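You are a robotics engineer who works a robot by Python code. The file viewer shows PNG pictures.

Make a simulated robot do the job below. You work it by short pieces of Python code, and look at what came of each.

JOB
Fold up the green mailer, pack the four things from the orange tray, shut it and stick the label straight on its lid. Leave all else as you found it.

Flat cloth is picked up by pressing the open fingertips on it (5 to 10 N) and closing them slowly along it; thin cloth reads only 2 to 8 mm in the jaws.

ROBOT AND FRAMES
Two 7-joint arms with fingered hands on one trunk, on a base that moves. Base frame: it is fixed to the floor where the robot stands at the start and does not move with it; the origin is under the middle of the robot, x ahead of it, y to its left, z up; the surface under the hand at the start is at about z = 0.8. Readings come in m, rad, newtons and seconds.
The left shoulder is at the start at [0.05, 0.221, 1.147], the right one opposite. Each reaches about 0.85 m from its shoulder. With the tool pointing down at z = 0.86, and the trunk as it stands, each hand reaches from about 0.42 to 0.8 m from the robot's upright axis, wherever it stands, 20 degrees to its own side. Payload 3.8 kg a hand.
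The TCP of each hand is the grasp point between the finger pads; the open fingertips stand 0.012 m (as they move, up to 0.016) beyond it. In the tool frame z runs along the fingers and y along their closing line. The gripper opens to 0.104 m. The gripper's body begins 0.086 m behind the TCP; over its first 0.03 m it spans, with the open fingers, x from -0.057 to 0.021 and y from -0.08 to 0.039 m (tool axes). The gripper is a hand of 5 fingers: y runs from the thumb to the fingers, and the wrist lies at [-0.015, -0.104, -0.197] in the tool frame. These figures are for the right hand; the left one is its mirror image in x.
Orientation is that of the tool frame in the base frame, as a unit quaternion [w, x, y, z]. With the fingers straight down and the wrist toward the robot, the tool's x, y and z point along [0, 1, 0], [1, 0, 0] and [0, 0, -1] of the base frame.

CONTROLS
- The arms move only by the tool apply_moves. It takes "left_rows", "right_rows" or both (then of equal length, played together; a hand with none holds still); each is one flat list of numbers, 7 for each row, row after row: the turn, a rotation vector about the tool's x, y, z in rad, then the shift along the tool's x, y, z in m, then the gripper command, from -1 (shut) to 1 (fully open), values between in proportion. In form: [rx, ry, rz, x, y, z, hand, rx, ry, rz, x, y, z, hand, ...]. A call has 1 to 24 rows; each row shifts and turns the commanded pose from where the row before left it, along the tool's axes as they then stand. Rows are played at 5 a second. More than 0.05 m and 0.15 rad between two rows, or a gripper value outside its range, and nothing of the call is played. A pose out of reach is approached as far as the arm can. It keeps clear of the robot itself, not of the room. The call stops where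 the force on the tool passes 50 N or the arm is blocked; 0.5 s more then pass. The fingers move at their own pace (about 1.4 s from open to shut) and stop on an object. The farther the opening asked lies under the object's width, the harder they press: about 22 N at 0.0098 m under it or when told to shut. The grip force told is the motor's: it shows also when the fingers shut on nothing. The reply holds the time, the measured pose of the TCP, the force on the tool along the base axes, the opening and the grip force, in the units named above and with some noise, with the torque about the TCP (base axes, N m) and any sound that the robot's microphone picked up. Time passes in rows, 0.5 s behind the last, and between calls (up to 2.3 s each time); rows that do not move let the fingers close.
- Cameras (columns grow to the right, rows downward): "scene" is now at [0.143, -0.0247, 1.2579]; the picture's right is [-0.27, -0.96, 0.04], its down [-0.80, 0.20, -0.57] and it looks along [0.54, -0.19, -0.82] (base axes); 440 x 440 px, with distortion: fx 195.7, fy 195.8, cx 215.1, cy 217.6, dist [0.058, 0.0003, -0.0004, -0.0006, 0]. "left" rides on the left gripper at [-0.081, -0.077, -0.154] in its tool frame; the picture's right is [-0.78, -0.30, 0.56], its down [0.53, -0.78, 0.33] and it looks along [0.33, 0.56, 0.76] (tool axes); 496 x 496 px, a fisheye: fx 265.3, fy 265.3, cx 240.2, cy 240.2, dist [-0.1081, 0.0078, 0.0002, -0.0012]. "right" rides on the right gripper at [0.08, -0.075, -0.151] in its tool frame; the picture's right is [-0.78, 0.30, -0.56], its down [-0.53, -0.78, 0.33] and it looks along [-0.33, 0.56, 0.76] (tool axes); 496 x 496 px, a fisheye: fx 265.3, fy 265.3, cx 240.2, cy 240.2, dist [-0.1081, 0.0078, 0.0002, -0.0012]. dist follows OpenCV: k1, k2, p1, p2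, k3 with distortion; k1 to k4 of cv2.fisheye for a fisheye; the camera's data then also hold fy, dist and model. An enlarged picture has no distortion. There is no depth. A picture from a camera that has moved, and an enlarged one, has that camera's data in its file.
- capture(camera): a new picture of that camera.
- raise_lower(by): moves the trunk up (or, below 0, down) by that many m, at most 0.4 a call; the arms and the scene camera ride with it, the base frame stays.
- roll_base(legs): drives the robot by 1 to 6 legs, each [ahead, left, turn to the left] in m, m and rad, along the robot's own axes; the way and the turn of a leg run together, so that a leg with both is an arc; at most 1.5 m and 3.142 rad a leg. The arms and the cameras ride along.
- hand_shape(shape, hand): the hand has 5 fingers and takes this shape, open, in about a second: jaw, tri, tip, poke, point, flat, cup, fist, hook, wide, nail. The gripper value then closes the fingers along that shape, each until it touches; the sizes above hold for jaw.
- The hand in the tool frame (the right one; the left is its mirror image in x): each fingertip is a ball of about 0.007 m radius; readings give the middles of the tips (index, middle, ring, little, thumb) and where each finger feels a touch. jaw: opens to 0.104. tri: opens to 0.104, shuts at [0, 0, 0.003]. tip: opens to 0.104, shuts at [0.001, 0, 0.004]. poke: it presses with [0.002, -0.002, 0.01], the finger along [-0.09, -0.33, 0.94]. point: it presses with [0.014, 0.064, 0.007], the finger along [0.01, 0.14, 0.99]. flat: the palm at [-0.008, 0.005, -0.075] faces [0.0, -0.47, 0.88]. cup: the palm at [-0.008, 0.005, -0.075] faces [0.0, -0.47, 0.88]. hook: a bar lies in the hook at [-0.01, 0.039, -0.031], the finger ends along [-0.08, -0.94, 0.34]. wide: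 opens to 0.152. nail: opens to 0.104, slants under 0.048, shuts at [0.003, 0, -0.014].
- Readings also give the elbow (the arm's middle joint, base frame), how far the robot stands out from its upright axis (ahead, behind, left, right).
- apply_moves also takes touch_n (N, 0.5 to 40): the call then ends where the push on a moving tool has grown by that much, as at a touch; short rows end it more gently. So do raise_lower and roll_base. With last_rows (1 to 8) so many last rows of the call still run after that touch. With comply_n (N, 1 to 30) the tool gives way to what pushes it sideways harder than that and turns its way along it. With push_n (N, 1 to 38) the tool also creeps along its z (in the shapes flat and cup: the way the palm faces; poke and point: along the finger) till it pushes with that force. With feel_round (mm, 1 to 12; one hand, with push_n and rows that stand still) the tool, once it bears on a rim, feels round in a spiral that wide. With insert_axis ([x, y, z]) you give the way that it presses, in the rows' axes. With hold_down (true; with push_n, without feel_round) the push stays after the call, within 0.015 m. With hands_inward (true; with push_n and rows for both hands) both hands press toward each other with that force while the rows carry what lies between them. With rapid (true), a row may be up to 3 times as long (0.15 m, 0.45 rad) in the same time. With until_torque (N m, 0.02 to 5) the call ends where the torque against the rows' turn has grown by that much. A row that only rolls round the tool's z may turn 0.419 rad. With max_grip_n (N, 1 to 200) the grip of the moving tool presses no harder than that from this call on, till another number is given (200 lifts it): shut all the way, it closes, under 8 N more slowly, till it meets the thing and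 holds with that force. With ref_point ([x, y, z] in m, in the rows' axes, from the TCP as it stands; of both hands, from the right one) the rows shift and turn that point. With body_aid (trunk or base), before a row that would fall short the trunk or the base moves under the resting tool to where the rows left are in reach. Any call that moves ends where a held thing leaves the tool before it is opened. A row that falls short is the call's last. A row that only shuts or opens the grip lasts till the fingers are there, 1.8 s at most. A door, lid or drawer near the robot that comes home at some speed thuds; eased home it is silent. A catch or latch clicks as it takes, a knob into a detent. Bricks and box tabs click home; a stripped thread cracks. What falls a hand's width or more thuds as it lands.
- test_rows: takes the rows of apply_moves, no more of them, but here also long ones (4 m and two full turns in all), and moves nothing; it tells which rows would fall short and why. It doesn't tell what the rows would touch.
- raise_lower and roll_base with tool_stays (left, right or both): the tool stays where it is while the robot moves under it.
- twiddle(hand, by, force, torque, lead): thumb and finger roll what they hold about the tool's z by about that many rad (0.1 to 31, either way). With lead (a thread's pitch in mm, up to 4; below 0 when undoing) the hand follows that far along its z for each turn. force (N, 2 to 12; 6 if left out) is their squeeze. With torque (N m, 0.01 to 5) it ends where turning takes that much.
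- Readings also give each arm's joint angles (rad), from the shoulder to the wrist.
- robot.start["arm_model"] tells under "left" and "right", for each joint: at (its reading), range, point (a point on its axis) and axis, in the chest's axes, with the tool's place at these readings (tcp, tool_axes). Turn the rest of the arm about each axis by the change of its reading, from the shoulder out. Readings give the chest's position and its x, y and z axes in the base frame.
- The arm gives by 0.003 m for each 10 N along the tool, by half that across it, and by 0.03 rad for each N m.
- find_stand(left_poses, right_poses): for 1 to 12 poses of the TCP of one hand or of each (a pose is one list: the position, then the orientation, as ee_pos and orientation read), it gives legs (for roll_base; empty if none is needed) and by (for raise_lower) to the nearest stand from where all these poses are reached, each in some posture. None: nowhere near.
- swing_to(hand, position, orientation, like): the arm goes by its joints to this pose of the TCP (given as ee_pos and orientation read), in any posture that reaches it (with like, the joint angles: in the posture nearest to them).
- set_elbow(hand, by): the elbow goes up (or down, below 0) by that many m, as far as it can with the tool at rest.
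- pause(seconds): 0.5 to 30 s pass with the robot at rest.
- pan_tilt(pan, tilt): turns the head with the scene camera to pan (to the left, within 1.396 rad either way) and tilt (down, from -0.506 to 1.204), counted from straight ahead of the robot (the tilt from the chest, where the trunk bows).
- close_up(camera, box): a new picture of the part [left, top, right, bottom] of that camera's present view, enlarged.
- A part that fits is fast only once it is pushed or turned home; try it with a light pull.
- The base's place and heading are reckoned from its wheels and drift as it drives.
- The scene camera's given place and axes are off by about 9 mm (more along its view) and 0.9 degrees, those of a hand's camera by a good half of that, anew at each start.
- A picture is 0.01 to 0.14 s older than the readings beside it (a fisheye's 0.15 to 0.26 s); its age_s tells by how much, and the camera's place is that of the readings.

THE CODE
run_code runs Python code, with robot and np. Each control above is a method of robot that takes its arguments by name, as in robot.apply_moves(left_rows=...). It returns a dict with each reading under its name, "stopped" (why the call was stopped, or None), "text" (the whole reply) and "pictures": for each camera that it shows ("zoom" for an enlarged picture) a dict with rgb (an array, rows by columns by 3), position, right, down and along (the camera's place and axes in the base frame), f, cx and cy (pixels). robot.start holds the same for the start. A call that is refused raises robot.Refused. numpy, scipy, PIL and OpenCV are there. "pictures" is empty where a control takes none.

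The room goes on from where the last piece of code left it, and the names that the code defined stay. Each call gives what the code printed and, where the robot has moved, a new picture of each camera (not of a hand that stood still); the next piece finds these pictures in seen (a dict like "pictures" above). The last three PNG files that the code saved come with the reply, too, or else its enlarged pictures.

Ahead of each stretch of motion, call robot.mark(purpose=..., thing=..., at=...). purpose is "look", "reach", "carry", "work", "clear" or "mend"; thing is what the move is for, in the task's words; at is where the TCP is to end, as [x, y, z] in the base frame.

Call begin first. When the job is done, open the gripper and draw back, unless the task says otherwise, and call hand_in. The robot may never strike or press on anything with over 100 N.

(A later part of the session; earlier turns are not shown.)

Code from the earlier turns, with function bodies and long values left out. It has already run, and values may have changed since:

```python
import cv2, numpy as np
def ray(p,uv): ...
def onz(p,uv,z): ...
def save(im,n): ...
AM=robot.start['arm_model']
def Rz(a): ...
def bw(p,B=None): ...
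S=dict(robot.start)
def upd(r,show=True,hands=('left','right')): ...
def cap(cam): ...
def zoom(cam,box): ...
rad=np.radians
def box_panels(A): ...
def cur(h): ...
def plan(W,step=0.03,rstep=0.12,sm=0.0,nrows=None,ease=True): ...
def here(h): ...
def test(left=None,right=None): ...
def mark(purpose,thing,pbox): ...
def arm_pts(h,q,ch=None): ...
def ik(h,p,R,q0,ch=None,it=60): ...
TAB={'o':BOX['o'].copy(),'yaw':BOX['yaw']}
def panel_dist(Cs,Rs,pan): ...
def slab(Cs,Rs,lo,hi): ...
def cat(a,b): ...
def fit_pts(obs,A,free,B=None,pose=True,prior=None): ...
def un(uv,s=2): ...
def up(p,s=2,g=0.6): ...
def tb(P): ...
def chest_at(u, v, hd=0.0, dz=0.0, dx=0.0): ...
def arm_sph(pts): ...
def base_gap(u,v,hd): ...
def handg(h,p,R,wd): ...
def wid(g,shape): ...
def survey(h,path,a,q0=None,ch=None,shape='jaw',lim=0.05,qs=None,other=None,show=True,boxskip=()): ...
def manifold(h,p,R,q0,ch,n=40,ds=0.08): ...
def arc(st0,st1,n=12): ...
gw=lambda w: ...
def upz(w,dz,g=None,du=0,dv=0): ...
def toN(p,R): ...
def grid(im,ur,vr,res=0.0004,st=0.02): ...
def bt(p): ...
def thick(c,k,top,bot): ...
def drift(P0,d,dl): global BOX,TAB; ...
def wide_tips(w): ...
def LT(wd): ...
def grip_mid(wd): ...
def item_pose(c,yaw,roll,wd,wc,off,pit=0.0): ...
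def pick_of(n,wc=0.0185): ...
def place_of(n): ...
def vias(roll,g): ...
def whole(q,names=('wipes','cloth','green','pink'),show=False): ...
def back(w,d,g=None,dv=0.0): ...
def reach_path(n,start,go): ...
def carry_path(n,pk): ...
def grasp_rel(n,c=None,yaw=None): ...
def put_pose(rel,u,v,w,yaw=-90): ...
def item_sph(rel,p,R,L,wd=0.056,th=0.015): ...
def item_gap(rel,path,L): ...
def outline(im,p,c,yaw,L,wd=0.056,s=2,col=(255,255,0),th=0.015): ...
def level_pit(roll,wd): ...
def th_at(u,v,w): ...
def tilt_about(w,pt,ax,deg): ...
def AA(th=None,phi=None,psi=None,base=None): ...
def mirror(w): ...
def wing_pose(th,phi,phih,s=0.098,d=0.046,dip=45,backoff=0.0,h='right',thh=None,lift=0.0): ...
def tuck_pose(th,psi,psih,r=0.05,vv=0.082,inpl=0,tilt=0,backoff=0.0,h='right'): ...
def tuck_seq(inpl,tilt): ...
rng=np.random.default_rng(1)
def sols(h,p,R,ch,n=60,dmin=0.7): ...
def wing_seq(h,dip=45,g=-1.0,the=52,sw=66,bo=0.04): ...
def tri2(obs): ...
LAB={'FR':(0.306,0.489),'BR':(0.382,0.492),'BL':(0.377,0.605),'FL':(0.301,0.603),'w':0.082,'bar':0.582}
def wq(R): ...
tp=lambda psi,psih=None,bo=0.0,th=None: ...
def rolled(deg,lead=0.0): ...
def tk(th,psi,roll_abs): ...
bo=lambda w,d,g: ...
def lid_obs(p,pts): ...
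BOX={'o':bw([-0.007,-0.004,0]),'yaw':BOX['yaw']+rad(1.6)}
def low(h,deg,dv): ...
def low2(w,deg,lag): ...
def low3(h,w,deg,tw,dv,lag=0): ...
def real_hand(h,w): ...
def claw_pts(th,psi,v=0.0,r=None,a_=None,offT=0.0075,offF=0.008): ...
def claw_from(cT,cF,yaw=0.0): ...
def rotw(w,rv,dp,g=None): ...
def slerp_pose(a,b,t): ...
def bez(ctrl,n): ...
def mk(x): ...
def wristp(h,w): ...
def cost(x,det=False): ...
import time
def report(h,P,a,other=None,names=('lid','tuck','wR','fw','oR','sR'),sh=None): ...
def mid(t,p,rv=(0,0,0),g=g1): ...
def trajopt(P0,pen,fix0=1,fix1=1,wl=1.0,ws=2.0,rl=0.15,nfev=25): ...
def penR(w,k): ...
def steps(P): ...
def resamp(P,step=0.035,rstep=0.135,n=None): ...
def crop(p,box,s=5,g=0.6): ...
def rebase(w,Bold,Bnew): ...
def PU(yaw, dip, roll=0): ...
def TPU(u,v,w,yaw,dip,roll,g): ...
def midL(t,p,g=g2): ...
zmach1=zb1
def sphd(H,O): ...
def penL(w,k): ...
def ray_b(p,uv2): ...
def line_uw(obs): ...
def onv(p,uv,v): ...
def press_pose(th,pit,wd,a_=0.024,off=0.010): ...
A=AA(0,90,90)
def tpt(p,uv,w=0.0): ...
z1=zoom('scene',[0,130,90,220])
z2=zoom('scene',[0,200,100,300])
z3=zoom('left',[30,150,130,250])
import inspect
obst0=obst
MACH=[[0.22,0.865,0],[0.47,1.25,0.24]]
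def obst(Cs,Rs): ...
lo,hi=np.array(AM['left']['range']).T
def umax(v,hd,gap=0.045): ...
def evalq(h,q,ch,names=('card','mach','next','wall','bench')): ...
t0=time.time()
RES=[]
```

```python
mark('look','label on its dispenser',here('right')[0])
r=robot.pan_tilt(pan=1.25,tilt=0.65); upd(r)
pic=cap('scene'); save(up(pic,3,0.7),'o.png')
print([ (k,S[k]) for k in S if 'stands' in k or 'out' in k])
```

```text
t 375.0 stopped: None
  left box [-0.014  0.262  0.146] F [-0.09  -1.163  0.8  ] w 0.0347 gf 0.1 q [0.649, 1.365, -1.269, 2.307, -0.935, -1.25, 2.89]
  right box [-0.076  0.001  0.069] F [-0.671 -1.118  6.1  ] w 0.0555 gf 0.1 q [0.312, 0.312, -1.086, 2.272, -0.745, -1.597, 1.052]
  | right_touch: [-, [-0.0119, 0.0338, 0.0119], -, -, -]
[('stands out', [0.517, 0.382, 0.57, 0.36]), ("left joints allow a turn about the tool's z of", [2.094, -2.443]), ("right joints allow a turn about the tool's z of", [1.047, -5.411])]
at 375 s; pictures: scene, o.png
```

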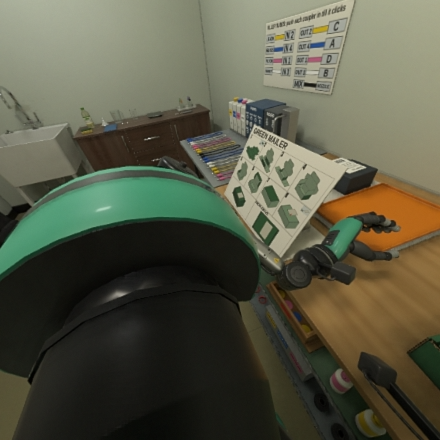

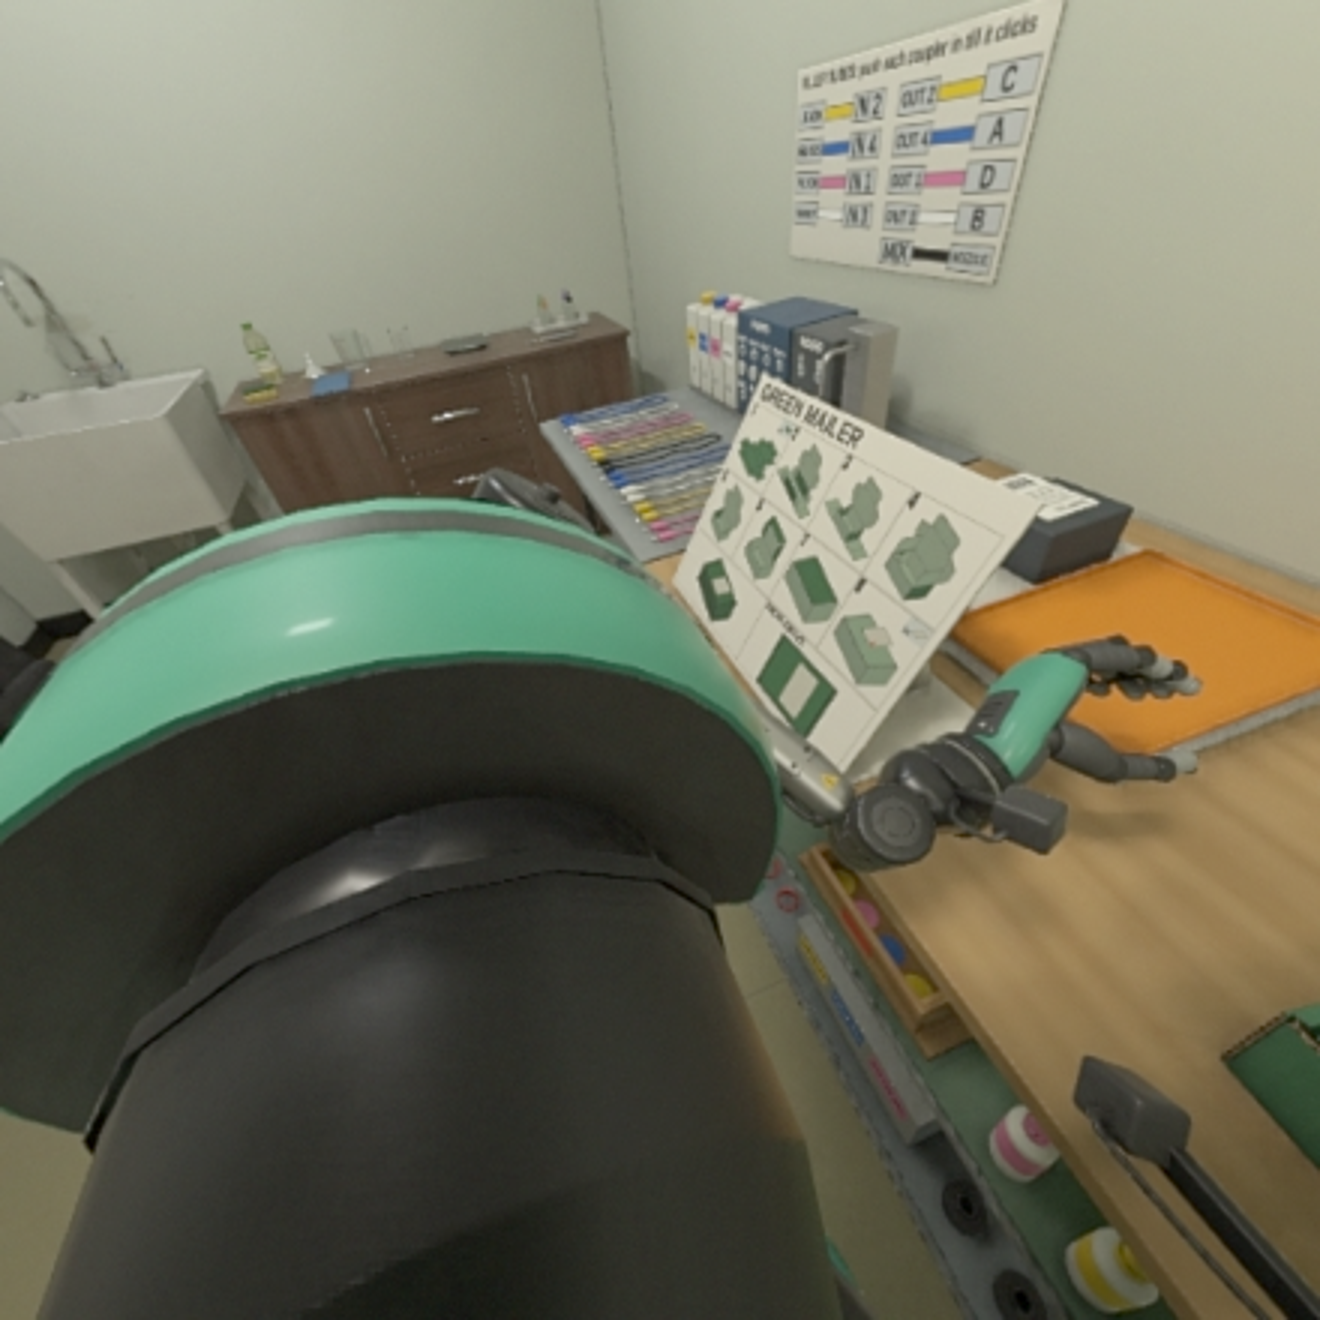

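```python
picL=pic
print('cam',tb(pic['position']))
for n,uv in (('next far-front',(540,425)),('next near-front',(640,562)),('next near-back',(980,458)),('next far-back?',(690,388)),('bench corner',(645,566)),('card foot L',(672,586)),('card foot R',(842,772)),('bench edge',(870,872)),('bench edge',(1180,1310))):
    print(n,tpt(pic,np.array(uv)/3-1/3).round(3))
for n,uv,w in (('cabinet top front L',(220,412),0.05),('cabinet top front R',(628,335),0.05),('sink front R',(160,415),0.05),('sink L',(0,440),0.05)):
    print(n,tpt(pic,np.array(uv)/3-1/3,w).round(3))
z1=zoom('scene',[215,175,315,260]); z2=zoom('scene',[220,85,330,170])
zc1=z1; zm2=z2
save(np.hstack([up(z1,2,0.8),up(z2,2,0.8)[:up(z1,2).shape[0]]]) if z1['rgb'].shape[0]==z2['rgb'].shape[0] else up(z1,2,0.8),'o.png'); print(z1['rgb'].shape,z2['rgb'].shape)
```

```text
cam [-0.338 -0.018  0.5  ]
next far-front [-0.19   1.551  0.   ]
next near-front [-0.155  0.791  0.   ]
next near-back [0.498 0.818 0.   ]
next far-back? [0.228 1.567 0.   ]
bench corner [-0.151  0.775  0.   ]
card foot L [-0.132  0.701  0.   ]
card foot R [-0.09   0.302  0.   ]
bench edge [-0.127  0.201  0.   ]
bench edge [-0.123 -0.05   0.   ]
cabinet top front L [-1.023  2.073  0.05 ]
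cabinet top front R [0.199 2.043 0.05 ]
sink front R [-1.197  2.158  0.05 ]
sink L [-1.585  2.168  0.05 ]
(440, 440, 3) (440, 440, 3)
at 375 s; pictures: o.png
```

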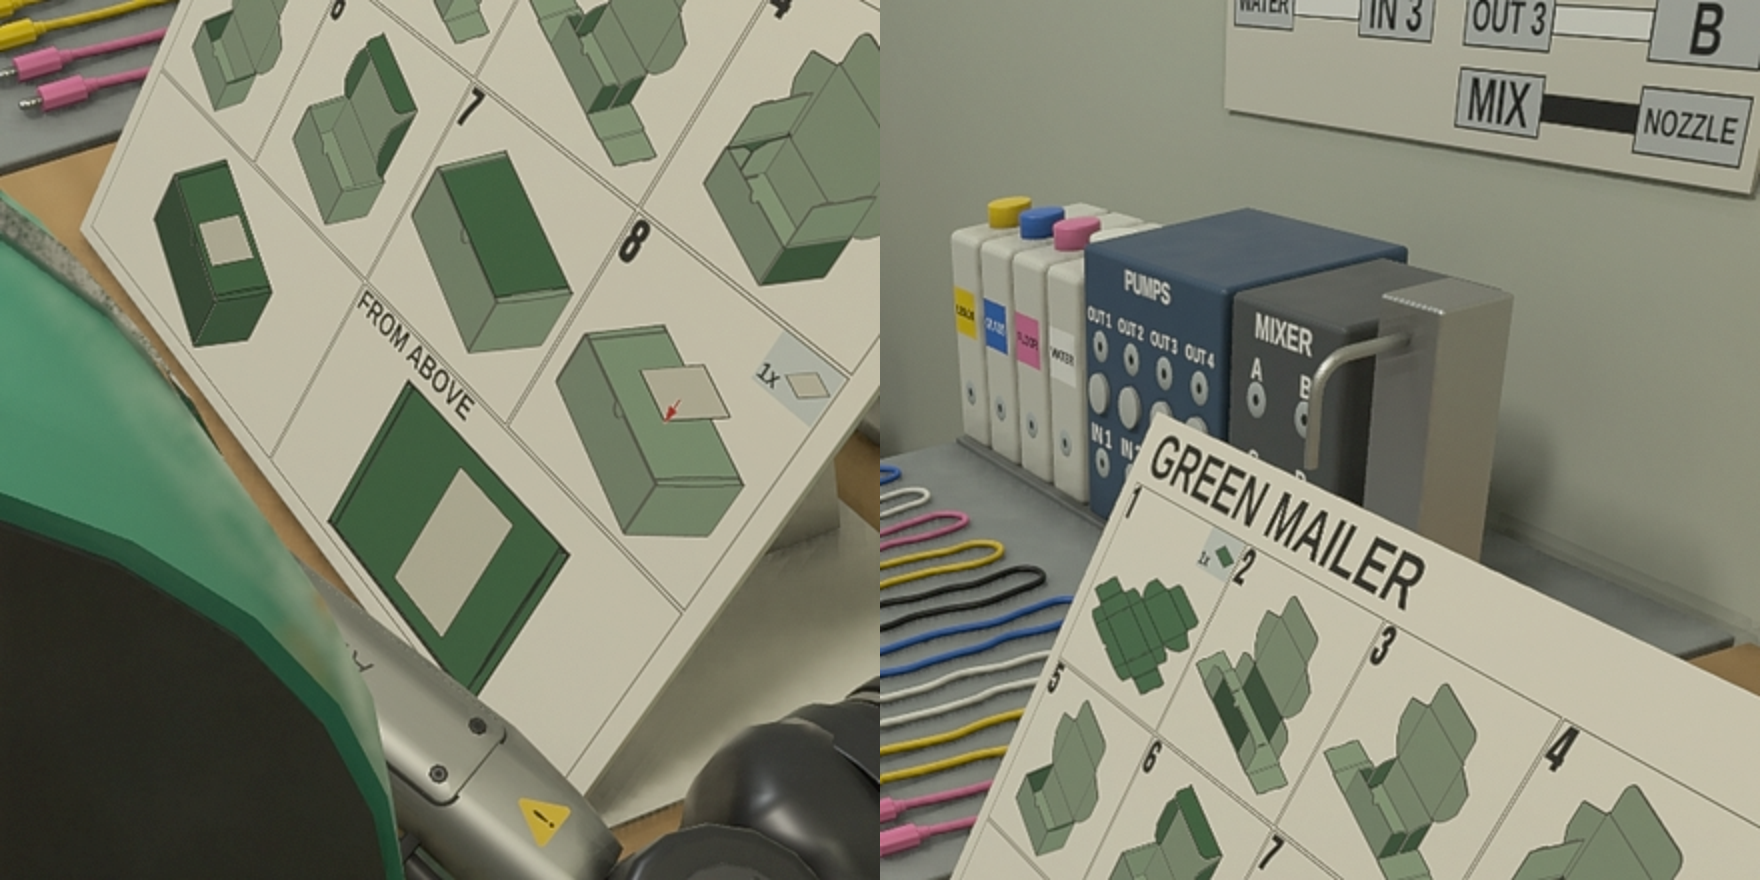

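```python
def tray_(p,uv):
    c=tb(p['position']); return c,tb(np.array(p['position'])+ray(p,np.array(uv,float))[0])-c
def oncard(p,uv2):
    c,d=tray_(p,un(uv2)); Rr=Rz(rad(1.6)); c=c@Rr; d=d@Rr
    e2=np.array([0.149,0,0.264]); e2/=np.linalg.norm(e2); n=np.array([e2[2],0,-e2[0]]); o=np.array([-0.105,0,0])
    X=c+d*((o-c)@n)/(d@n); return np.array([-X[1],(X-o)@e2])
TL_,TR_,BL_=[oncard(zc1,uv) for uv in ((408,381),(570,553),(329,521))]
Mx=np.c_[TR_-TL_,BL_-TL_]; print(Mx.round(4))
for uv in ((462,467),(513,525),(443,636),(394,577)):
    ab=np.linalg.solve(Mx,oncard(zc1,uv)-TL_); print(ab.round(3),((ab-0.5)*[0.232,0.156]).round(4))
# nozzle post: top corners
X,e=tri2([(zm2,(1513-880,293)),(zmach1,(368*2,245*2))]); print('post top back right',tb(X),e)
X,e=tri2([(zm2,(1446-880,313)),(zmach1,(343*2,233*2))]); print('post top front right',tb(X),e)
X,e=tri2([(zm2,(1318-880,385)),(zmach1,(286*2,222*2))]); print('nozzle bend',tb(X),e)
```

```text
[[ 0.107 -0.   ]
 [ 0.002 -0.068]]
[0.429 0.117] [-0.016 -0.06 ]
[0.749 0.127] [ 0.058 -0.058]
[0.748 0.884] [0.058 0.06 ]
[0.421 0.892] [-0.018  0.061]
post top back right [0.305 0.837 0.242] [0.2, 0.2]
post top front right [0.267 0.842 0.238] [0.5, 0.5]
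nozzle bend [0.204 0.864 0.209] [3.1, 3.1]
at 375 s; pictures: none, as the robot has not moved
```

```python
MACH=[[0.19,0.83,0],[0.47,1.5,0.27]]
def BPU(u,v,w,yaw,dip,roll,g): return (np.array([u,v,w],float),PU(yaw,dip,roll),g)
print('box in TAB',tb(BOX['o']),np.degrees(BOX['yaw']-TAB['yaw']))
gp=BPU(-0.04,-0.02,0.112,8,18,0,-1)
for st in ((-0.45,-0.09,0),(-0.45,-0.2,0),(-0.47,-0.05,-20),(-0.52,0.0,-30),(-0.52,-0.1,-30),(-0.5,0.1,-45),(-0.45,-0.25,15)):
    ch=chest_at(*st,0.08); sh=arm_pts('left',np.zeros(7),ch)[2][1]
    print(st,base_gap(*st),'ds %.3f'%np.linalg.norm(wristp('left',gp)-sh))
    seen_=[]
    for q in sols('left',gp[0],gp[1],ch,n=14,dmin=1.2):
        M=manifold('left',gp[0],gp[1],q,ch,n=20,ds=0.12); E=[evalq('left',m,ch) for m in M]
        sc=[min(e[0]*5,e[1]) for e in E]; i=int(np.argmax(sc))
        if sc[i]>0.1 and all(np.abs(M[i]-o).max()>0.6 for o in seen_):
            seen_.append(M[i]); print('    ',round(E[i][0],3),round(E[i][1],2),M[i].round(2),tb(bw(E[i][2][3])).round(2))
```

```text
box in TAB [ 0.053 -0.098  0.   ] -4.773788402702054
(-0.45, -0.09, 0) (np.float64(0.134), np.float64(0.087)) ds 0.406
     0.176 0.58 [ 1.61  0.23 -1.94  1.92  0.73 -1.43 -1.19] [-0.12  0.17  0.39]
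     0.212 0.23 [ 0.18 -0.17 -0.75  1.92  2.63  1.59  0.66] [-0.37  0.06  0.14]
(-0.45, -0.2, 0) (np.float64(0.138), np.float64(0.09)) ds 0.344
     0.214 0.34 [ 0.08  0.04 -0.54  2.17 -0.33 -1.57 -2.63] [-0.4   0.02  0.13]
     0.226 0.34 [ 1.8   0.54 -2.17  2.17 -2.47  1.25  1.99] [-0.14  0.15  0.44]
(-0.47, -0.05, -20) (np.float64(0.106), np.float64(0.166)) ds 0.383
     0.173 0.5 [ 1.71  0.46 -2.04  2.01  0.8  -1.45 -0.98] [-0.06  0.15  0.41]
     0.172 0.5 [ 1.7   0.46 -2.04  2.01 -2.34  1.46  2.15] [-0.06  0.15  0.41]
(-0.52, 0.0, -30) (np.float64(0.135), np.float64(0.243)) ds 0.413
     0.169 0.56 [ 1.66  0.58 -1.97  1.89  0.81 -1.45 -1.06] [-0.08  0.16  0.4 ]
     0.204 0.27 [ 0.27 -0.13 -0.36  1.89  2.58  1.64  0.78] [-0.34  0.09  0.15]
(-0.52, -0.1, -30) (np.float64(0.138), np.float64(0.193)) ds 0.345
     0.209 0.35 [ 0.06 -0.05 -0.19  2.16 -0.46 -1.61 -2.53] [-0.38  0.05  0.13]
     0.193 0.35 [ 1.77  0.89 -2.15  2.16 -2.44  1.38  2.1 ] [-0.09  0.15  0.42]
     0.215 0.24 [ 0.04 -0.16 -0.14  2.16  2.61  1.56  0.52] [-0.4   0.02  0.14]
(-0.5, 0.1, -45) (np.float64(0.082), np.float64(0.29)) ds 0.429
     0.172 0.53 [ 1.72  0.57 -2.03  1.82 -2.2   1.48  2.25] [-0.03  0.14  0.42]
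     0.17 0.52 [ 1.71  0.58 -2.02  1.82  0.93 -1.49 -0.9 ] [-0.03  0.14  0.41]
(-0.45, -0.25, 15) (np.float64(0.107), np.float64(0.07)) ds 0.374
     0.221 0.46 [ 0.51  0.35 -0.91  2.05  0.09 -1.54 -2.35] [-0.37  0.08  0.17]
at 375 s; pictures: none, as the robot has not moved
```

```python
xb,yb,hb=S['robot x, y, heading']
st0=tuple(tb([xb,yb,0.8])[:2])+(float(np.degrees(hb-TAB['yaw'])),); print(st0)
def fk_pose(h,q,ch,g=-1):
    P,Aa,pts,axs=arm_pts(h,q,ch); return (P,Aa,g),pts
w_,pts=fk_pose('left',np.array(S['left_joint angles']),None); print(w_[0],here('left')[0],np.abs(w_[1]-here('left')[1]).max())
def drive_check(stands,dz,qs,wds=(0.035,0.056),a=None):
    best={}; pn=box_panels(a or A)
    for k,st in enumerate(stands):
        ch=chest_at(*st,dz)
        for h,wd in zip(('left','right'),wds):
            w,pts=fk_pose(h,qs[h],ch); HA=cat(handg(h,w[0],w[1],wd),arm_sph(pts)); D=obst(HA[0],HA[1]); D['lid']=panel_dist(HA[0],HA[1],pn['lid'])[0]
            for n,d in D.items():
                i=d.argmin(); key=h[0]+':'+n
                if key not in best or d[i]<best[key][0]: best[key]=(d[i],HA[2][i],k)
    print('  ',' '.join('%s:%s %.0f@%d'%(k,v[1],v[0]*1000,v[2]) for k,v in sorted(best.items(),key=lambda kv:kv[1][0]) if v[0]<0.12))
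    print('   base',min(base_gap(*s)[0] for s in stands),min(base_gap(*s)[1] for s in stands))
qs={h:np.array(S[h+'_joint angles']) for h in ('left','right')}
for st1 in ((-0.49,0.70,-90),(-0.49,0.8,-90)):
    leg,stands=arc(st0,st1,16); print(np.round(leg,3),np.round(stands[8],2))
    for dz in (0.08,0.11): drive_check(stands,dz,qs)
```

```text
(np.float64(-0.420809204693247), np.float64(-0.09258372443001608), 1.0880129280121507)
[-0.014  0.261  0.146] [-0.014  0.262  0.146] 0.0012504448870821472
[-0.673  0.576 -1.59 ] [ -0.62   0.32 -47.49]
   l:card:elbow 38@15 r:lid:thumb 60@0
   base 0.091 0.054
   l:card:little 48@0 r:lid:thumb 86@0
   base 0.091 0.054
[-0.751  0.656 -1.59 ] [ -0.64   0.37 -47.49]
   l:card:elbow 38@15 r:lid:thumb 60@0
   base 0.088 0.054
   l:card:little 48@0 r:lid:thumb 86@0
   base 0.088 0.054
at 375 s; pictures: none, as the robot has not moved
```

```python
for stF in ((-0.44,0.62,-90),(-0.44,0.70,-90),(-0.44,0.78,-90)):
  for dz in (0.06,0.09):
    ch=chest_at(*stF,dz)
    g=TPU(0.338,0.594,0.084,-80,18,0,gw(0.03)); pre=upz(back(g,0.035),0.05)
    q,e=ik('left',g[0],g[1],np.array([-0.1,1.7,-1.5,1.08,-1.9,-1.1,0.85]),ch,it=100)
    M=manifold('left',g[0],g[1],q,ch,n=14,ds=0.2)
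    print(stF,dz,'ds %.3f'%np.linalg.norm(wristp('left',g)-arm_pts('left',q,ch)[2][1]))
    for m in M[::3]:
        pts=arm_pts('left',m,ch)[2]; As=arm_sph(pts); D=obst(As[0],As[1])
        print('    ',m.round(2),tb(bw(pts[3])).round(2),'card %.3f mach %.3f'%(D['card'].min(),D['mach'].min()))
```

```text
(-0.44, 0.62, -90) 0.06 ds 0.568
     [-1.15  1.71 -1.19  1.04 -1.48 -1.44  0.79] [0.07 0.56 0.4 ] card 0.088 mach 0.038
     [-0.75  1.7  -1.5   1.04 -1.58 -1.39  0.79] [0.07 0.57 0.41] card 0.097 mach 0.038
     [-0.28  1.71 -1.86  1.04 -1.68 -1.33  0.8 ] [0.07 0.58 0.42] card 0.106 mach 0.038
     [ 0.19  1.74 -2.2   1.04 -1.82 -1.26  0.81] [0.07 0.6  0.43] card 0.115 mach 0.038
     [ 0.65  1.84 -2.43  1.04 -2.06 -1.15  0.86] [0.07 0.62 0.45] card 0.125 mach 0.038
     [ 1.02  1.99 -2.46  1.04 -2.45 -1.01  0.98] [0.05 0.67 0.45] card 0.124 mach 0.038
     [ 1.28  2.13 -2.39  1.04 -2.86 -0.94  1.16] [0.04 0.71 0.45] card 0.113 mach 0.038
(-0.44, 0.62, -90) 0.09 ds 0.577
     [-1.15  1.63 -1.05  0.97 -1.59 -1.34  0.8 ] [0.07 0.58 0.42] card 0.108 mach 0.038
     [-0.72  1.62 -1.44  0.97 -1.63 -1.32  0.8 ] [0.07 0.58 0.43] card 0.113 mach 0.038
     [-0.28  1.63 -1.84  0.97 -1.68 -1.3   0.8 ] [0.07 0.59 0.43] card 0.116 mach 0.038
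     [ 0.17  1.64 -2.23  0.96 -1.74 -1.27  0.8 ] [0.07 0.59 0.43] card 0.120 mach 0.038
     [ 0.62  1.69 -2.57  0.97 -1.85 -1.22  0.82] [0.07 0.61 0.44] card 0.124 mach 0.038
(-0.44, 0.7, -90) 0.06 ds 0.549
     [-1.15  1.91 -1.14  1.18 -1.44 -1.36  0.83] [0.06 0.58 0.42] card 0.100 mach 0.038
     [-0.69  1.86 -1.38  1.18 -1.66 -1.23  0.83] [0.07 0.61 0.44] card 0.121 mach 0.038
     [-0.22  1.85 -1.65  1.18 -1.86 -1.11  0.85] [0.07 0.64 0.46] card 0.132 mach 0.038
     [ 0.26  1.88 -1.91  1.18 -2.09 -0.99  0.91] [0.07 0.67 0.47] card 0.136 mach 0.038
     [ 0.7   1.95 -2.09  1.18 -2.4  -0.88  1.03] [0.06 0.71 0.47] card 0.135 mach 0.038
     [ 1.07  2.05 -2.18  1.18 -2.8  -0.79  1.21] [0.05 0.76 0.46] card 0.128 mach 0.038
(-0.44, 0.7, -90) 0.09 ds 0.559
     [-1.15  1.83 -1.02  1.11 -1.52 -1.26  0.82] [0.07 0.6  0.44] card 0.120 mach 0.038
     [-0.67  1.78 -1.31  1.11 -1.71 -1.16  0.83] [0.07 0.63 0.45] card 0.131 mach 0.038
     [-0.2   1.77 -1.63  1.11 -1.87 -1.07  0.85] [0.07 0.65 0.47] card 0.137 mach 0.038
     [ 0.27  1.79 -1.94  1.11 -2.05 -0.99  0.89] [0.07 0.67 0.47] card 0.140 mach 0.038
     [ 0.73  1.85 -2.19  1.11 -2.3  -0.89  0.97] [0.07 0.7  0.48] card 0.140 mach 0.038
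     [ 1.12  1.96 -2.31  1.11 -2.67 -0.8   1.13] [0.06 0.74 0.47] card 0.135 mach 0.038
(-0.44, 0.78, -90) 0.06 ds 0.542
     [-1.15  2.06 -1.08  1.22 -1.42 -1.26  0.91] [0.05 0.62 0.43] card 0.106 mach 0.038
     [-0.77  1.98 -1.18  1.22 -1.68 -1.1   0.91] [0.06 0.66 0.45] card 0.126 mach 0.038
     [-0.3   1.93 -1.38  1.22 -1.96 -0.94  0.96] [0.06 0.7  0.47] card 0.137 mach 0.038
     [ 0.16  1.92 -1.6   1.22 -2.23 -0.82  1.05] [0.06 0.74 0.48] card 0.141 mach 0.038
     [ 0.59  1.94 -1.81  1.22 -2.54 -0.72  1.19] [0.06 0.78 0.47] card 0.142 mach 0.038
     [ 0.93  1.98 -1.95  1.22 -2.86 -0.67  1.36] [0.06 0.81 0.46] card 0.141 mach 0.037
(-0.44, 0.78, -90) 0.09 ds 0.552
     [-1.15  1.98 -0.96  1.16 -1.5  -1.16  0.9 ] [0.06 0.64 0.45] card 0.122 mach 0.038
     [-0.76  1.89 -1.09  1.16 -1.75 -1.02  0.91] [0.07 0.68 0.47] card 0.136 mach 0.038
     [-0.29  1.84 -1.34  1.16 -1.99 -0.89  0.95] [0.07 0.71 0.48] card 0.143 mach 0.038
     [ 0.18  1.83 -1.62  1.16 -2.22 -0.8   1.03] [0.07 0.74 0.48] card 0.145 mach 0.038
     [ 0.63  1.85 -1.88  1.16 -2.48 -0.72  1.14] [0.07 0.77 0.48] card 0.146 mach 0.038
     [ 1.04  1.9  -2.08  1.16 -2.81 -0.67  1.3 ] [0.06 0.8  0.47] card 0.145 mach 0.038
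at 375 s; pictures: none, as the robot has not moved
```

```python
mark('clear','mailer lid',here('right')[0]+[0,0,0.08])
r=robot.raise_lower(by=0.08); upd(r)
pic=cap('scene'); pr=cap('right'); pl=cap('left')
print(tb(S['chest position']))
save(np.hstack([up(pr,2,0.5),up(pl,2,0.5)]),'o2.png')
zr=zoom('right',[100,170,330,400]); save(up(zr,2,0.55),'o.png')
```

```text
t 376.6 stopped: None
  left box [-0.013  0.262  0.225] F [ 0.939 -0.09  -1.1  ] w 0.0347 gf 0.1 q [0.063, 1.189, -0.67, 2.232, -0.977, -1.054, 2.759]
  right box [-0.076  0.001  0.146] F [ 0.402 -0.134 -0.9  ] w 0.055 gf 0.1 q [-0.086, 0.047, -0.812, 2.213, -0.89, -1.274, 0.782]
[-0.437 -0.094  0.435]
at 377 s; pictures: scene, right, left, o2.png, o.png
```

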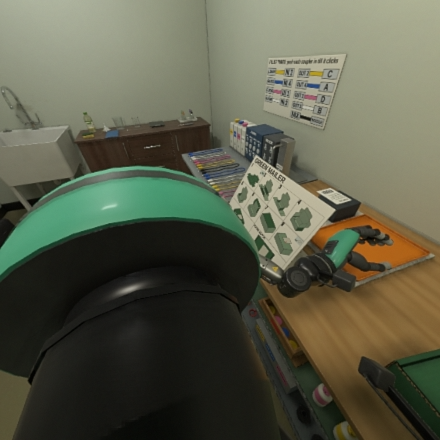

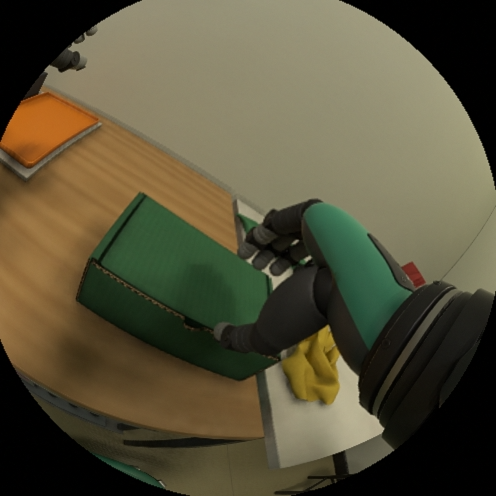

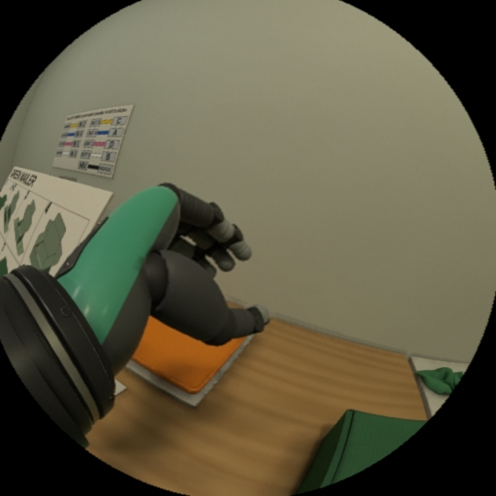

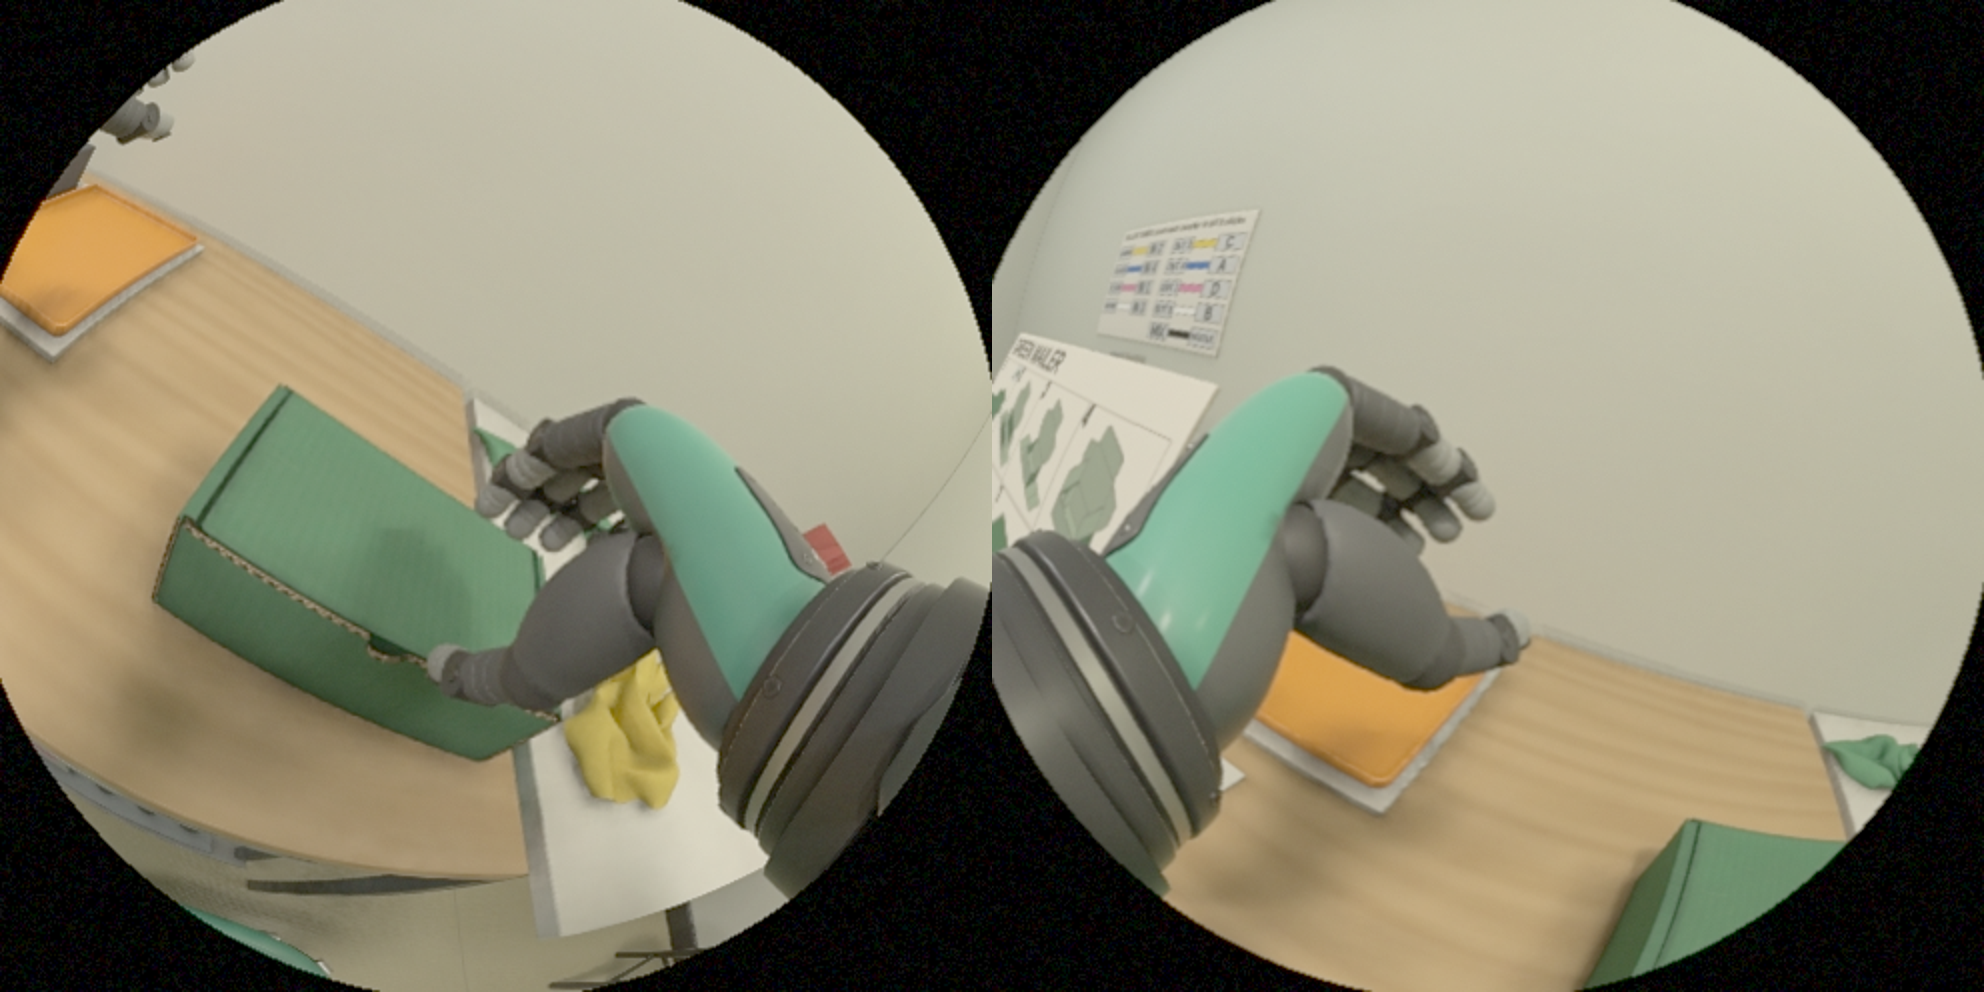

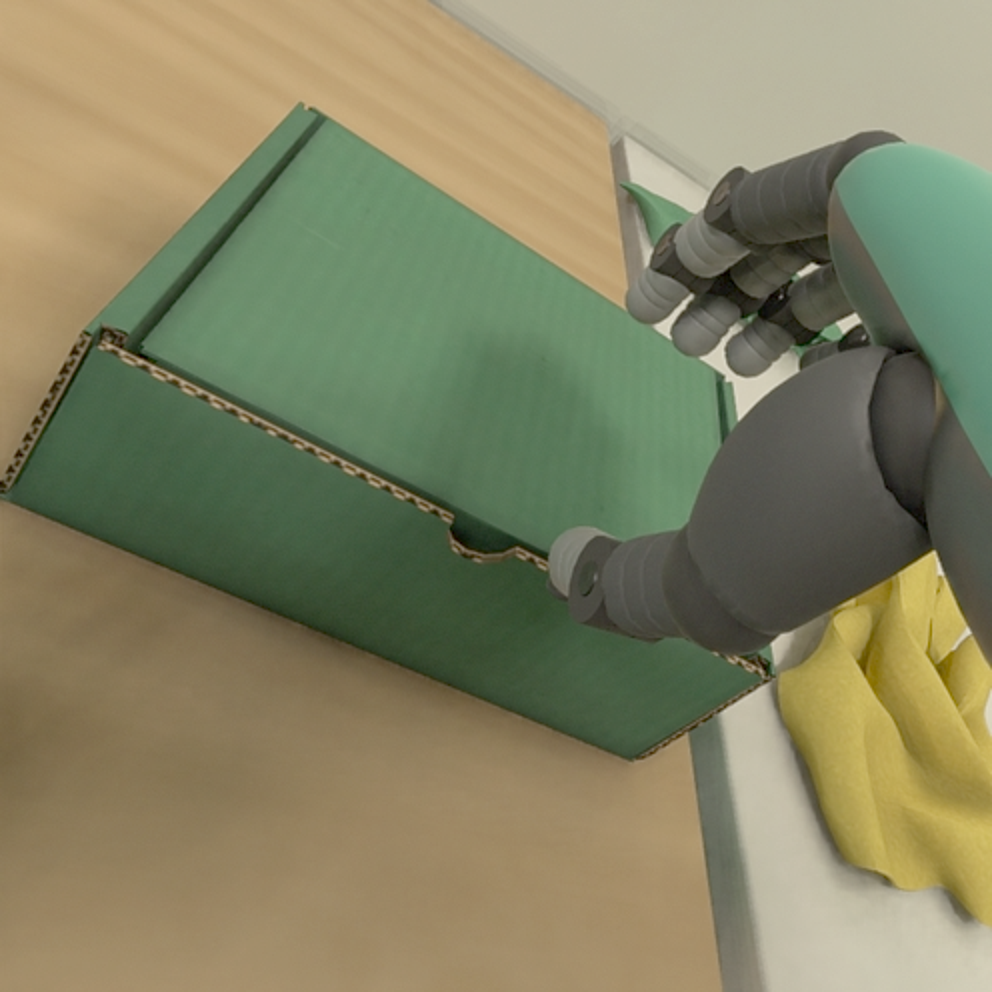

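```python
zrC=zr
A3,B3=fit_pts(lid_obs(zr,{'FL':(92,338),'BL':(8,497),'FR':(768,680),'BR':(636,760),'LL':(143,350),'HL':(322,116)}),A,['lid']); print(180-A3['bw']-A3['lid'])
print(np.array(S['chest axes']).round(3), tb(S['left_elbow']))
xb,yb,hb=S['robot x, y, heading']
st0=tuple(tb([xb,yb,0.8])[:2])+(float(np.degrees(hb-TAB['yaw'])),); print(np.round(st0,3))
qs={h:np.array(S[h+'_joint angles']) for h in ('left','right')}
for st1 in ((-0.47,0.70,-90),(-0.47,0.76,-90)):
    leg,stands=arc(st0,st1,16); print(np.round(leg,3),np.round(stands[8],2))
    drive_check(stands,0,qs)
    ch=chest_at(*st1,0); print(tb(bw(arm_pts('left',qs['left'],ch)[2])).round(3))
    g=TPU(0.338,0.594,0.084,-80,18,0,gw(0.03))
    q,e=ik('left',g[0],g[1],np.array([-0.1,1.7,-1.5,1.08,-1.9,-1.1,0.85]),ch,it=100); print(q.round(2),e,'ds %.3f'%np.linalg.norm(wristp('left',g)-arm_pts('left',q,ch)[2][1]))
```

```text
fit [ 9.4 -3.1  0.4] {'lid': 94.9} res mm [1.8 2.2 3.4 2.4 1.  1.5]
-2.627318740567631
[[ 0.935 -0.35  -0.061]
 [ 0.35   0.937 -0.   ]
 [ 0.057 -0.021  0.998]] [-0.384  0.389  0.306]
[-0.421 -0.093  1.088]
[-0.657  0.592 -1.59 ] [ -0.61   0.32 -47.49]
   l:card:elbow -11@15 r:lid:thumb 58@0 r:bench:thumb 120@1
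   base 0.071 0.054
[[-0.319  0.677  0.433]
 [-0.25   0.677  0.433]
 [-0.169  0.678  0.4  ]
 [ 0.014  0.655  0.307]
 [-0.047  0.575  0.264]
 [-0.215  0.437  0.214]
 [-0.208  0.382  0.22 ]]
[-0.22  1.71 -1.61  0.92 -2.   -1.06  1.01] 1.5601340249353532e-05 ds 0.582
[-0.704  0.639 -1.59 ] [ -0.63   0.36 -47.49]
   l:card:elbow -11@15 r:lid:thumb 58@0 r:bench:thumb 120@1
   base 0.069 0.054
[[-0.319  0.737  0.433]
 [-0.25   0.737  0.433]
 [-0.169  0.738  0.4  ]
 [ 0.014  0.715  0.307]
 [-0.047  0.635  0.264]
 [-0.215  0.497  0.214]
 [-0.208  0.442  0.22 ]]
[-0.18  1.75 -1.43  0.96 -2.19 -0.91  1.12] 2.197637107569201e-05 ds 0.578
at 377 s; pictures: none, as the robot has not moved
```

```python
Bold={'o':BOX['o'].copy(),'yaw':BOX['yaw']}
BOX['o']=B3['o']; BOX['yaw']=B3['yaw']; A=AA(-1,90,90)
st1=(-0.47,0.70,-90); chF=chest_at(*st1,0); ch0=chest_at(*st0,0)
g=TPU(0.338,0.594,0.084,-80,18,0,gw(0.03))
ab=TPU(0.32,0.62,0.25,-80,18,0,gw(0.03))
qa,e=ik('left',ab[0],ab[1],np.array([-0.1,1.7,-1.5,1.08,-1.9,-1.1,0.85]),chF,it=100); print(qa.round(2),e)
q0=qs['left']
leg,stands=arc(st0,st1,16)
for t in np.linspace(0,1,11):
    q=q0+(qa-q0)*t; o=[]
    for ch in (ch0,chF):
        w,pts=fk_pose('left',q,ch); HA=cat(handg('left',w[0],w[1],0.035),arm_sph(pts)); D=obst(HA[0],HA[1]); i=D['card'].argmin()
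        o.append('%s card %s %.0f'%(tb(bw(w[0])).round(2),HA[2][i],D['card'][i]*1e3))
    Rt=Rz(BOX['yaw']-TAB['yaw'])@fk_pose('left',q,ch0)[0][1]
    print('%.1f'%t,o,'z',Rt[:,2].round(2),'y',Rt[:,1].round(2),'elb w %.2f'%pts[3][2])
```

```text
[-0.25  2.13 -1.81  1.26 -1.93 -1.3   1.  ] 1.0800295552885954e-05
0.0 ['[0.06 0.16 0.22] card palm 48', '[-0.22  0.21  0.22] card elbow -11'] z [ 0.89 -0.33 -0.31] y [0.45 0.68 0.57] elb w 0.31
0.1 ['[0.04 0.21 0.15] card little 12', '[-0.18  0.23  0.15] card elbow 10'] z [ 0.85 -0.14 -0.5 ] y [0.51 0.44 0.74] elb w 0.33
0.2 ['[0.01 0.26 0.09] card ring -10', '[-0.12  0.27  0.09] card forearm 10'] z [ 0.79  0.08 -0.61] y [0.6  0.13 0.79] elb w 0.35
0.3 ['[-0.04  0.33  0.05] card thumb -10', '[-0.06  0.31  0.05] card forearm -32'] z [ 0.73  0.3  -0.62] y [ 0.68 -0.19  0.71] elb w 0.38
0.4 ['[-0.09  0.4   0.03] card index -10', '[0.01 0.36 0.03] card forearm -37'] z [ 0.69  0.48 -0.54] y [ 0.73 -0.48  0.49] elb w 0.40
0.5 ['[-0.14  0.46  0.03] card index 2', '[0.08 0.41 0.03] card cam -28'] z [ 0.68  0.6  -0.42] y [ 0.71 -0.68  0.18] elb w 0.43
0.6 ['[-0.19  0.53  0.04] card index 52', '[0.15 0.46 0.04] card palm -10'] z [ 0.72  0.63 -0.28] y [ 0.61 -0.77 -0.18] elb w 0.46
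0.7 ['[-0.24  0.58  0.08] card middle 108', '[0.2  0.5  0.08] card forearm 54'] z [ 0.79  0.59 -0.17] y [ 0.43 -0.73 -0.52] elb w 0.48
0.8 ['[-0.28  0.63  0.13] card middle 170', '[0.25 0.55 0.13] card forearm 104'] z [ 0.87  0.48 -0.13] y [ 0.2  -0.58 -0.79] elb w 0.51
0.9 ['[-0.32  0.67  0.18] card middle 236', '[0.29 0.59 0.18] card forearm 159'] z [ 0.93  0.33 -0.18] y [-0.06 -0.34 -0.94] elb w 0.53
1.0 ['[-0.36  0.7   0.25] card middle 303', '[0.32 0.62 0.25] card forearm 214'] z [ 0.93  0.18 -0.31] y [-0.3  -0.06 -0.95] elb w 0.56
at 377 s; pictures: none, as the robot has not moved
```

```python
def carry_rel(w,chA,chB):
    # the pose that w (riding with the chest at chA) has when the chest is at chB
    Rr=chB[1]@chA[1].T; return (chB[0]+Rr@(w[0]-chA[0]),Rr@w[1],w[2])
cL=here('left'); cL=(cL[0],cL[1],gw(0.036)); print(cur('left')[0],cL[0])
abv=TPU(0.28,0.63,0.36,-80,18,0,gw(0.032)); ab0=carry_rel(abv,chF,ch0); print(tb(bw(ab0[0])))
def mkX(p):
    W=[cL,TPU(0.05,0.18,0.32,*p[0:3],gw(0.036)),TPU(-0.02,0.32,0.43,*p[3:6],gw(0.036)),TPU(-0.18,0.54,0.41,*p[6:9],gw(0.034)),ab0]
    return plan(W,step=0.045,rstep=0.145,sm=0.05)
for p in ([-12,18,160,5,20,210,18,20,282],[-15,15,165,-5,10,215,5,10,285],[-5,25,160,20,25,210,30,25,285]):
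    PX=mkX(p); print(p,steps(PX).max(0).round(3))
    Q,best,e,mg=survey('left',PX,A,shape='wide',lim=0.09)
    print(Q[::4].round(2))
```

```text
[-0.021  0.265  0.225] [-0.021  0.265  0.225]
[-0.365  0.659  0.36 ]
[-12, 18, 160, 5, 20, 210, 18, 20, 282] [0.033 0.142]
  n 29 ikerr 7.0 margins [1.22 0.   0.77 0.07 0.   0.63 0.  ] qend [ 0.3   2.54 -1.79  1.43 -2.59 -1.15  1.31] elbow [-0.467  0.315  0.649]
    card:little 45@2
[[ 0.06  1.19 -0.67  2.23 -0.98 -1.05  2.76]
 [ 0.08  1.51 -0.6   2.37 -1.02 -1.08  2.55]
 [ 0.22  2.34 -0.81  2.44 -1.15 -1.19  2.82]
 [ 0.54  2.56 -1.15  2.24 -1.8  -1.03  3.  ]
 [ 0.63  2.57 -1.31  1.88 -2.39 -1.17  3.  ]
 [ 0.67  2.55 -1.39  1.61 -2.78 -1.28  2.75]
 [ 0.53  2.57 -1.53  1.48 -2.86 -1.31  2.17]
 [ 0.28  2.55 -1.78  1.44 -2.58 -1.18  1.38]]
[-15, 15, 165, -5, 10, 215, 5, 10, 285] [0.032 0.143]
  n 29 ikerr 0.0 margins [1.21 0.02 0.78 0.18 0.26 0.31 0.1 ] qend [ 0.31  2.54 -1.79  1.43 -2.6  -1.14  1.31] elbow [-0.469  0.314  0.649]
    card:little 44@2
[[ 0.06  1.19 -0.67  2.23 -0.98 -1.05  2.76]
 [ 0.07  1.47 -0.62  2.3  -1.16 -1.05  2.66]
 [ 0.12  2.14 -0.77  2.32 -1.36 -1.28  2.84]
 [ 0.2   2.48 -1.04  2.12 -1.71 -1.47  2.89]
 [ 0.17  2.52 -1.28  1.79 -2.05 -1.65  2.68]
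 [ 0.17  2.46 -1.47  1.47 -2.29 -1.69  2.32]
 [ 0.19  2.5  -1.63  1.39 -2.5  -1.54  1.87]
 [ 0.29  2.54 -1.77  1.43 -2.6  -1.2   1.38]]
[-5, 25, 160, 20, 25, 210, 30, 25, 285] [0.035 0.144]
  n 29 ikerr 31.9 margins [0.95 0.   0.67 0.   0.   0.5  0.  ] qend [-0.09  2.45 -1.9   1.43 -2.15 -1.35  1.09] elbow [-0.386  0.335  0.64 ]
    card:little 46@1
[[ 0.06  1.19 -0.67  2.23 -0.98 -1.05  2.76]
 [ 0.14  1.48 -0.58  2.45 -0.76 -1.13  2.29]
 [ 0.24  2.43 -0.73  2.51 -0.83 -1.1   2.66]
 [ 0.94  2.57 -1.19  2.39 -1.74 -0.49  2.88]
 [ 0.75  2.57 -1.32  1.96 -2.42 -0.92  3.  ]
 [ 0.71  2.57 -1.36  1.64 -2.86 -1.15  2.89]
 [ 0.53  2.57 -1.53  1.48 -2.86 -1.26  2.21]
 [-0.11  2.47 -1.88  1.45 -2.15 -1.37  1.16]]
at 377 s; pictures: none, as the robot has not moved
```

```python
abv=TPU(0.29,0.625,0.325,-80,18,0,gw(0.032)); ab0=carry_rel(abv,chF,ch0)
def mkX(p,n=24):
    W=[cL,TPU(*p[0:6],gw(0.036)),TPU(*p[6:12],gw(0.036)),TPU(*p[12:18],gw(0.034)),ab0]
    return plan(W,step=0.045,rstep=0.145,sm=0.05,nrows=n)
def scX(p):
    P=mkX(p); Q,best,e,mg=survey('left',P,A,shape='wide',show=False)
    cd=min(v[0] for k,v in best.items() if k.startswith('card')); st=steps(P)
    return min(mg.min(),0.3)+0.2*np.minimum(mg,0.4).mean()+6*min(cd-0.044,0)-20*e-0.25*st[:,0].sum()-0.1*st[:,1].sum()-0.02*np.abs(np.diff(Q,axis=0)).sum(),mg,cd
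p=np.array([0.05,0.18,0.31,-15,15,165,-0.03,0.32,0.40,-5,10,215,-0.18,0.54,0.37,5,10,285.])
sg=np.tile([0.012,0.015,0.012,5,5,6],3); bs=scX(p); t0=time.time(); print(bs)
while time.time()-t0<70:
    p2=p+sg*rng.normal(size=18)*(rng.random(18)<0.35); s2=scX(p2)
    if s2[0]>bs[0]: p,bs=p2,s2
print(bs,p.round(2)); pX=p
PX=mkX(p); print(steps(PX).max(0).round(3),steps(PX).sum(0))
Q,best,e,mg=survey('left',PX,A,shape='wide',lim=0.09); print(Q[::3].round(2))
drive_check(stands,0,{'left':Q[-1],'right':qs['right']})
print(test(left=PX)['text'][:300])
```

```text
(np.float64(-0.6101311893348326), array([1.191, 0.096, 0.739, 0.201, 0.433, 0.301, 0.166]), np.float64(0.04405646558418884))
(np.float64(-0.45280933376792576), array([0.83 , 0.24 , 0.677, 0.284, 0.914, 0.343, 0.24 ]), np.float64(0.04544367847869816)) [  0.02   0.18   0.3   -4.72  -3.08 182.82  -0.01   0.26   0.31  -3.27   0.84 213.22  -0.14   0.52   0.24  19.66  -0.05 272.86]
[0.05  0.184] [0.744 4.233]
  n 24 ikerr 0.1 margins [0.83 0.24 0.68 0.28 0.91 0.34 0.24] qend [-0.31  2.33 -1.89  1.41 -1.92 -1.43  1.  ] elbow [-0.351  0.361  0.603]
    card:little 45@2
[[ 0.06  1.19 -0.67  2.23 -0.98 -1.05  2.76]
 [ 0.05  1.22 -0.71  2.2  -1.34 -1.18  2.63]
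 [ 0.04  1.34 -0.73  2.13 -1.7  -1.29  2.47]
 [-0.06  1.93 -0.82  2.15 -1.71 -1.49  2.4 ]
 [-0.12  2.15 -1.12  1.97 -1.77 -1.64  2.21]
 [-0.19  2.11 -1.32  1.69 -1.77 -1.64  1.92]
 [-0.27  2.24 -1.53  1.56 -1.89 -1.66  1.66]
 [-0.32  2.31 -1.73  1.46 -1.95 -1.58  1.33]
 [-0.31  2.33 -1.89  1.41 -1.92 -1.43  1.  ]]
   l:card:ring 40@9 l:mach:index 65@12 r:lid:thumb 66@0 l:wall:cam 100@15 r:bench:thumb 120@1
   base 0.071 0.054
TEST 24 rows: every row is in reach
left fingertips at the last pose, as now bent (base frame): [[0.383, 0.612, 1.098], [0.38, 0.595, 1.098], [0.373, 0.58, 1.1], [0.358, 0.567, 1.102], [0.396, 0.603, 1.147]]
every row is in reach
left fingertips at the last pose, as now bent (base frame): [[0.383, 0.612, 1.098], [0.38, 0.595, 1.098], [0.373, 0.58, 1.1], [0.358, 0.567, 1.102], [0.396, 0.603, 1.147]]
at 377 s; pictures: scene
```

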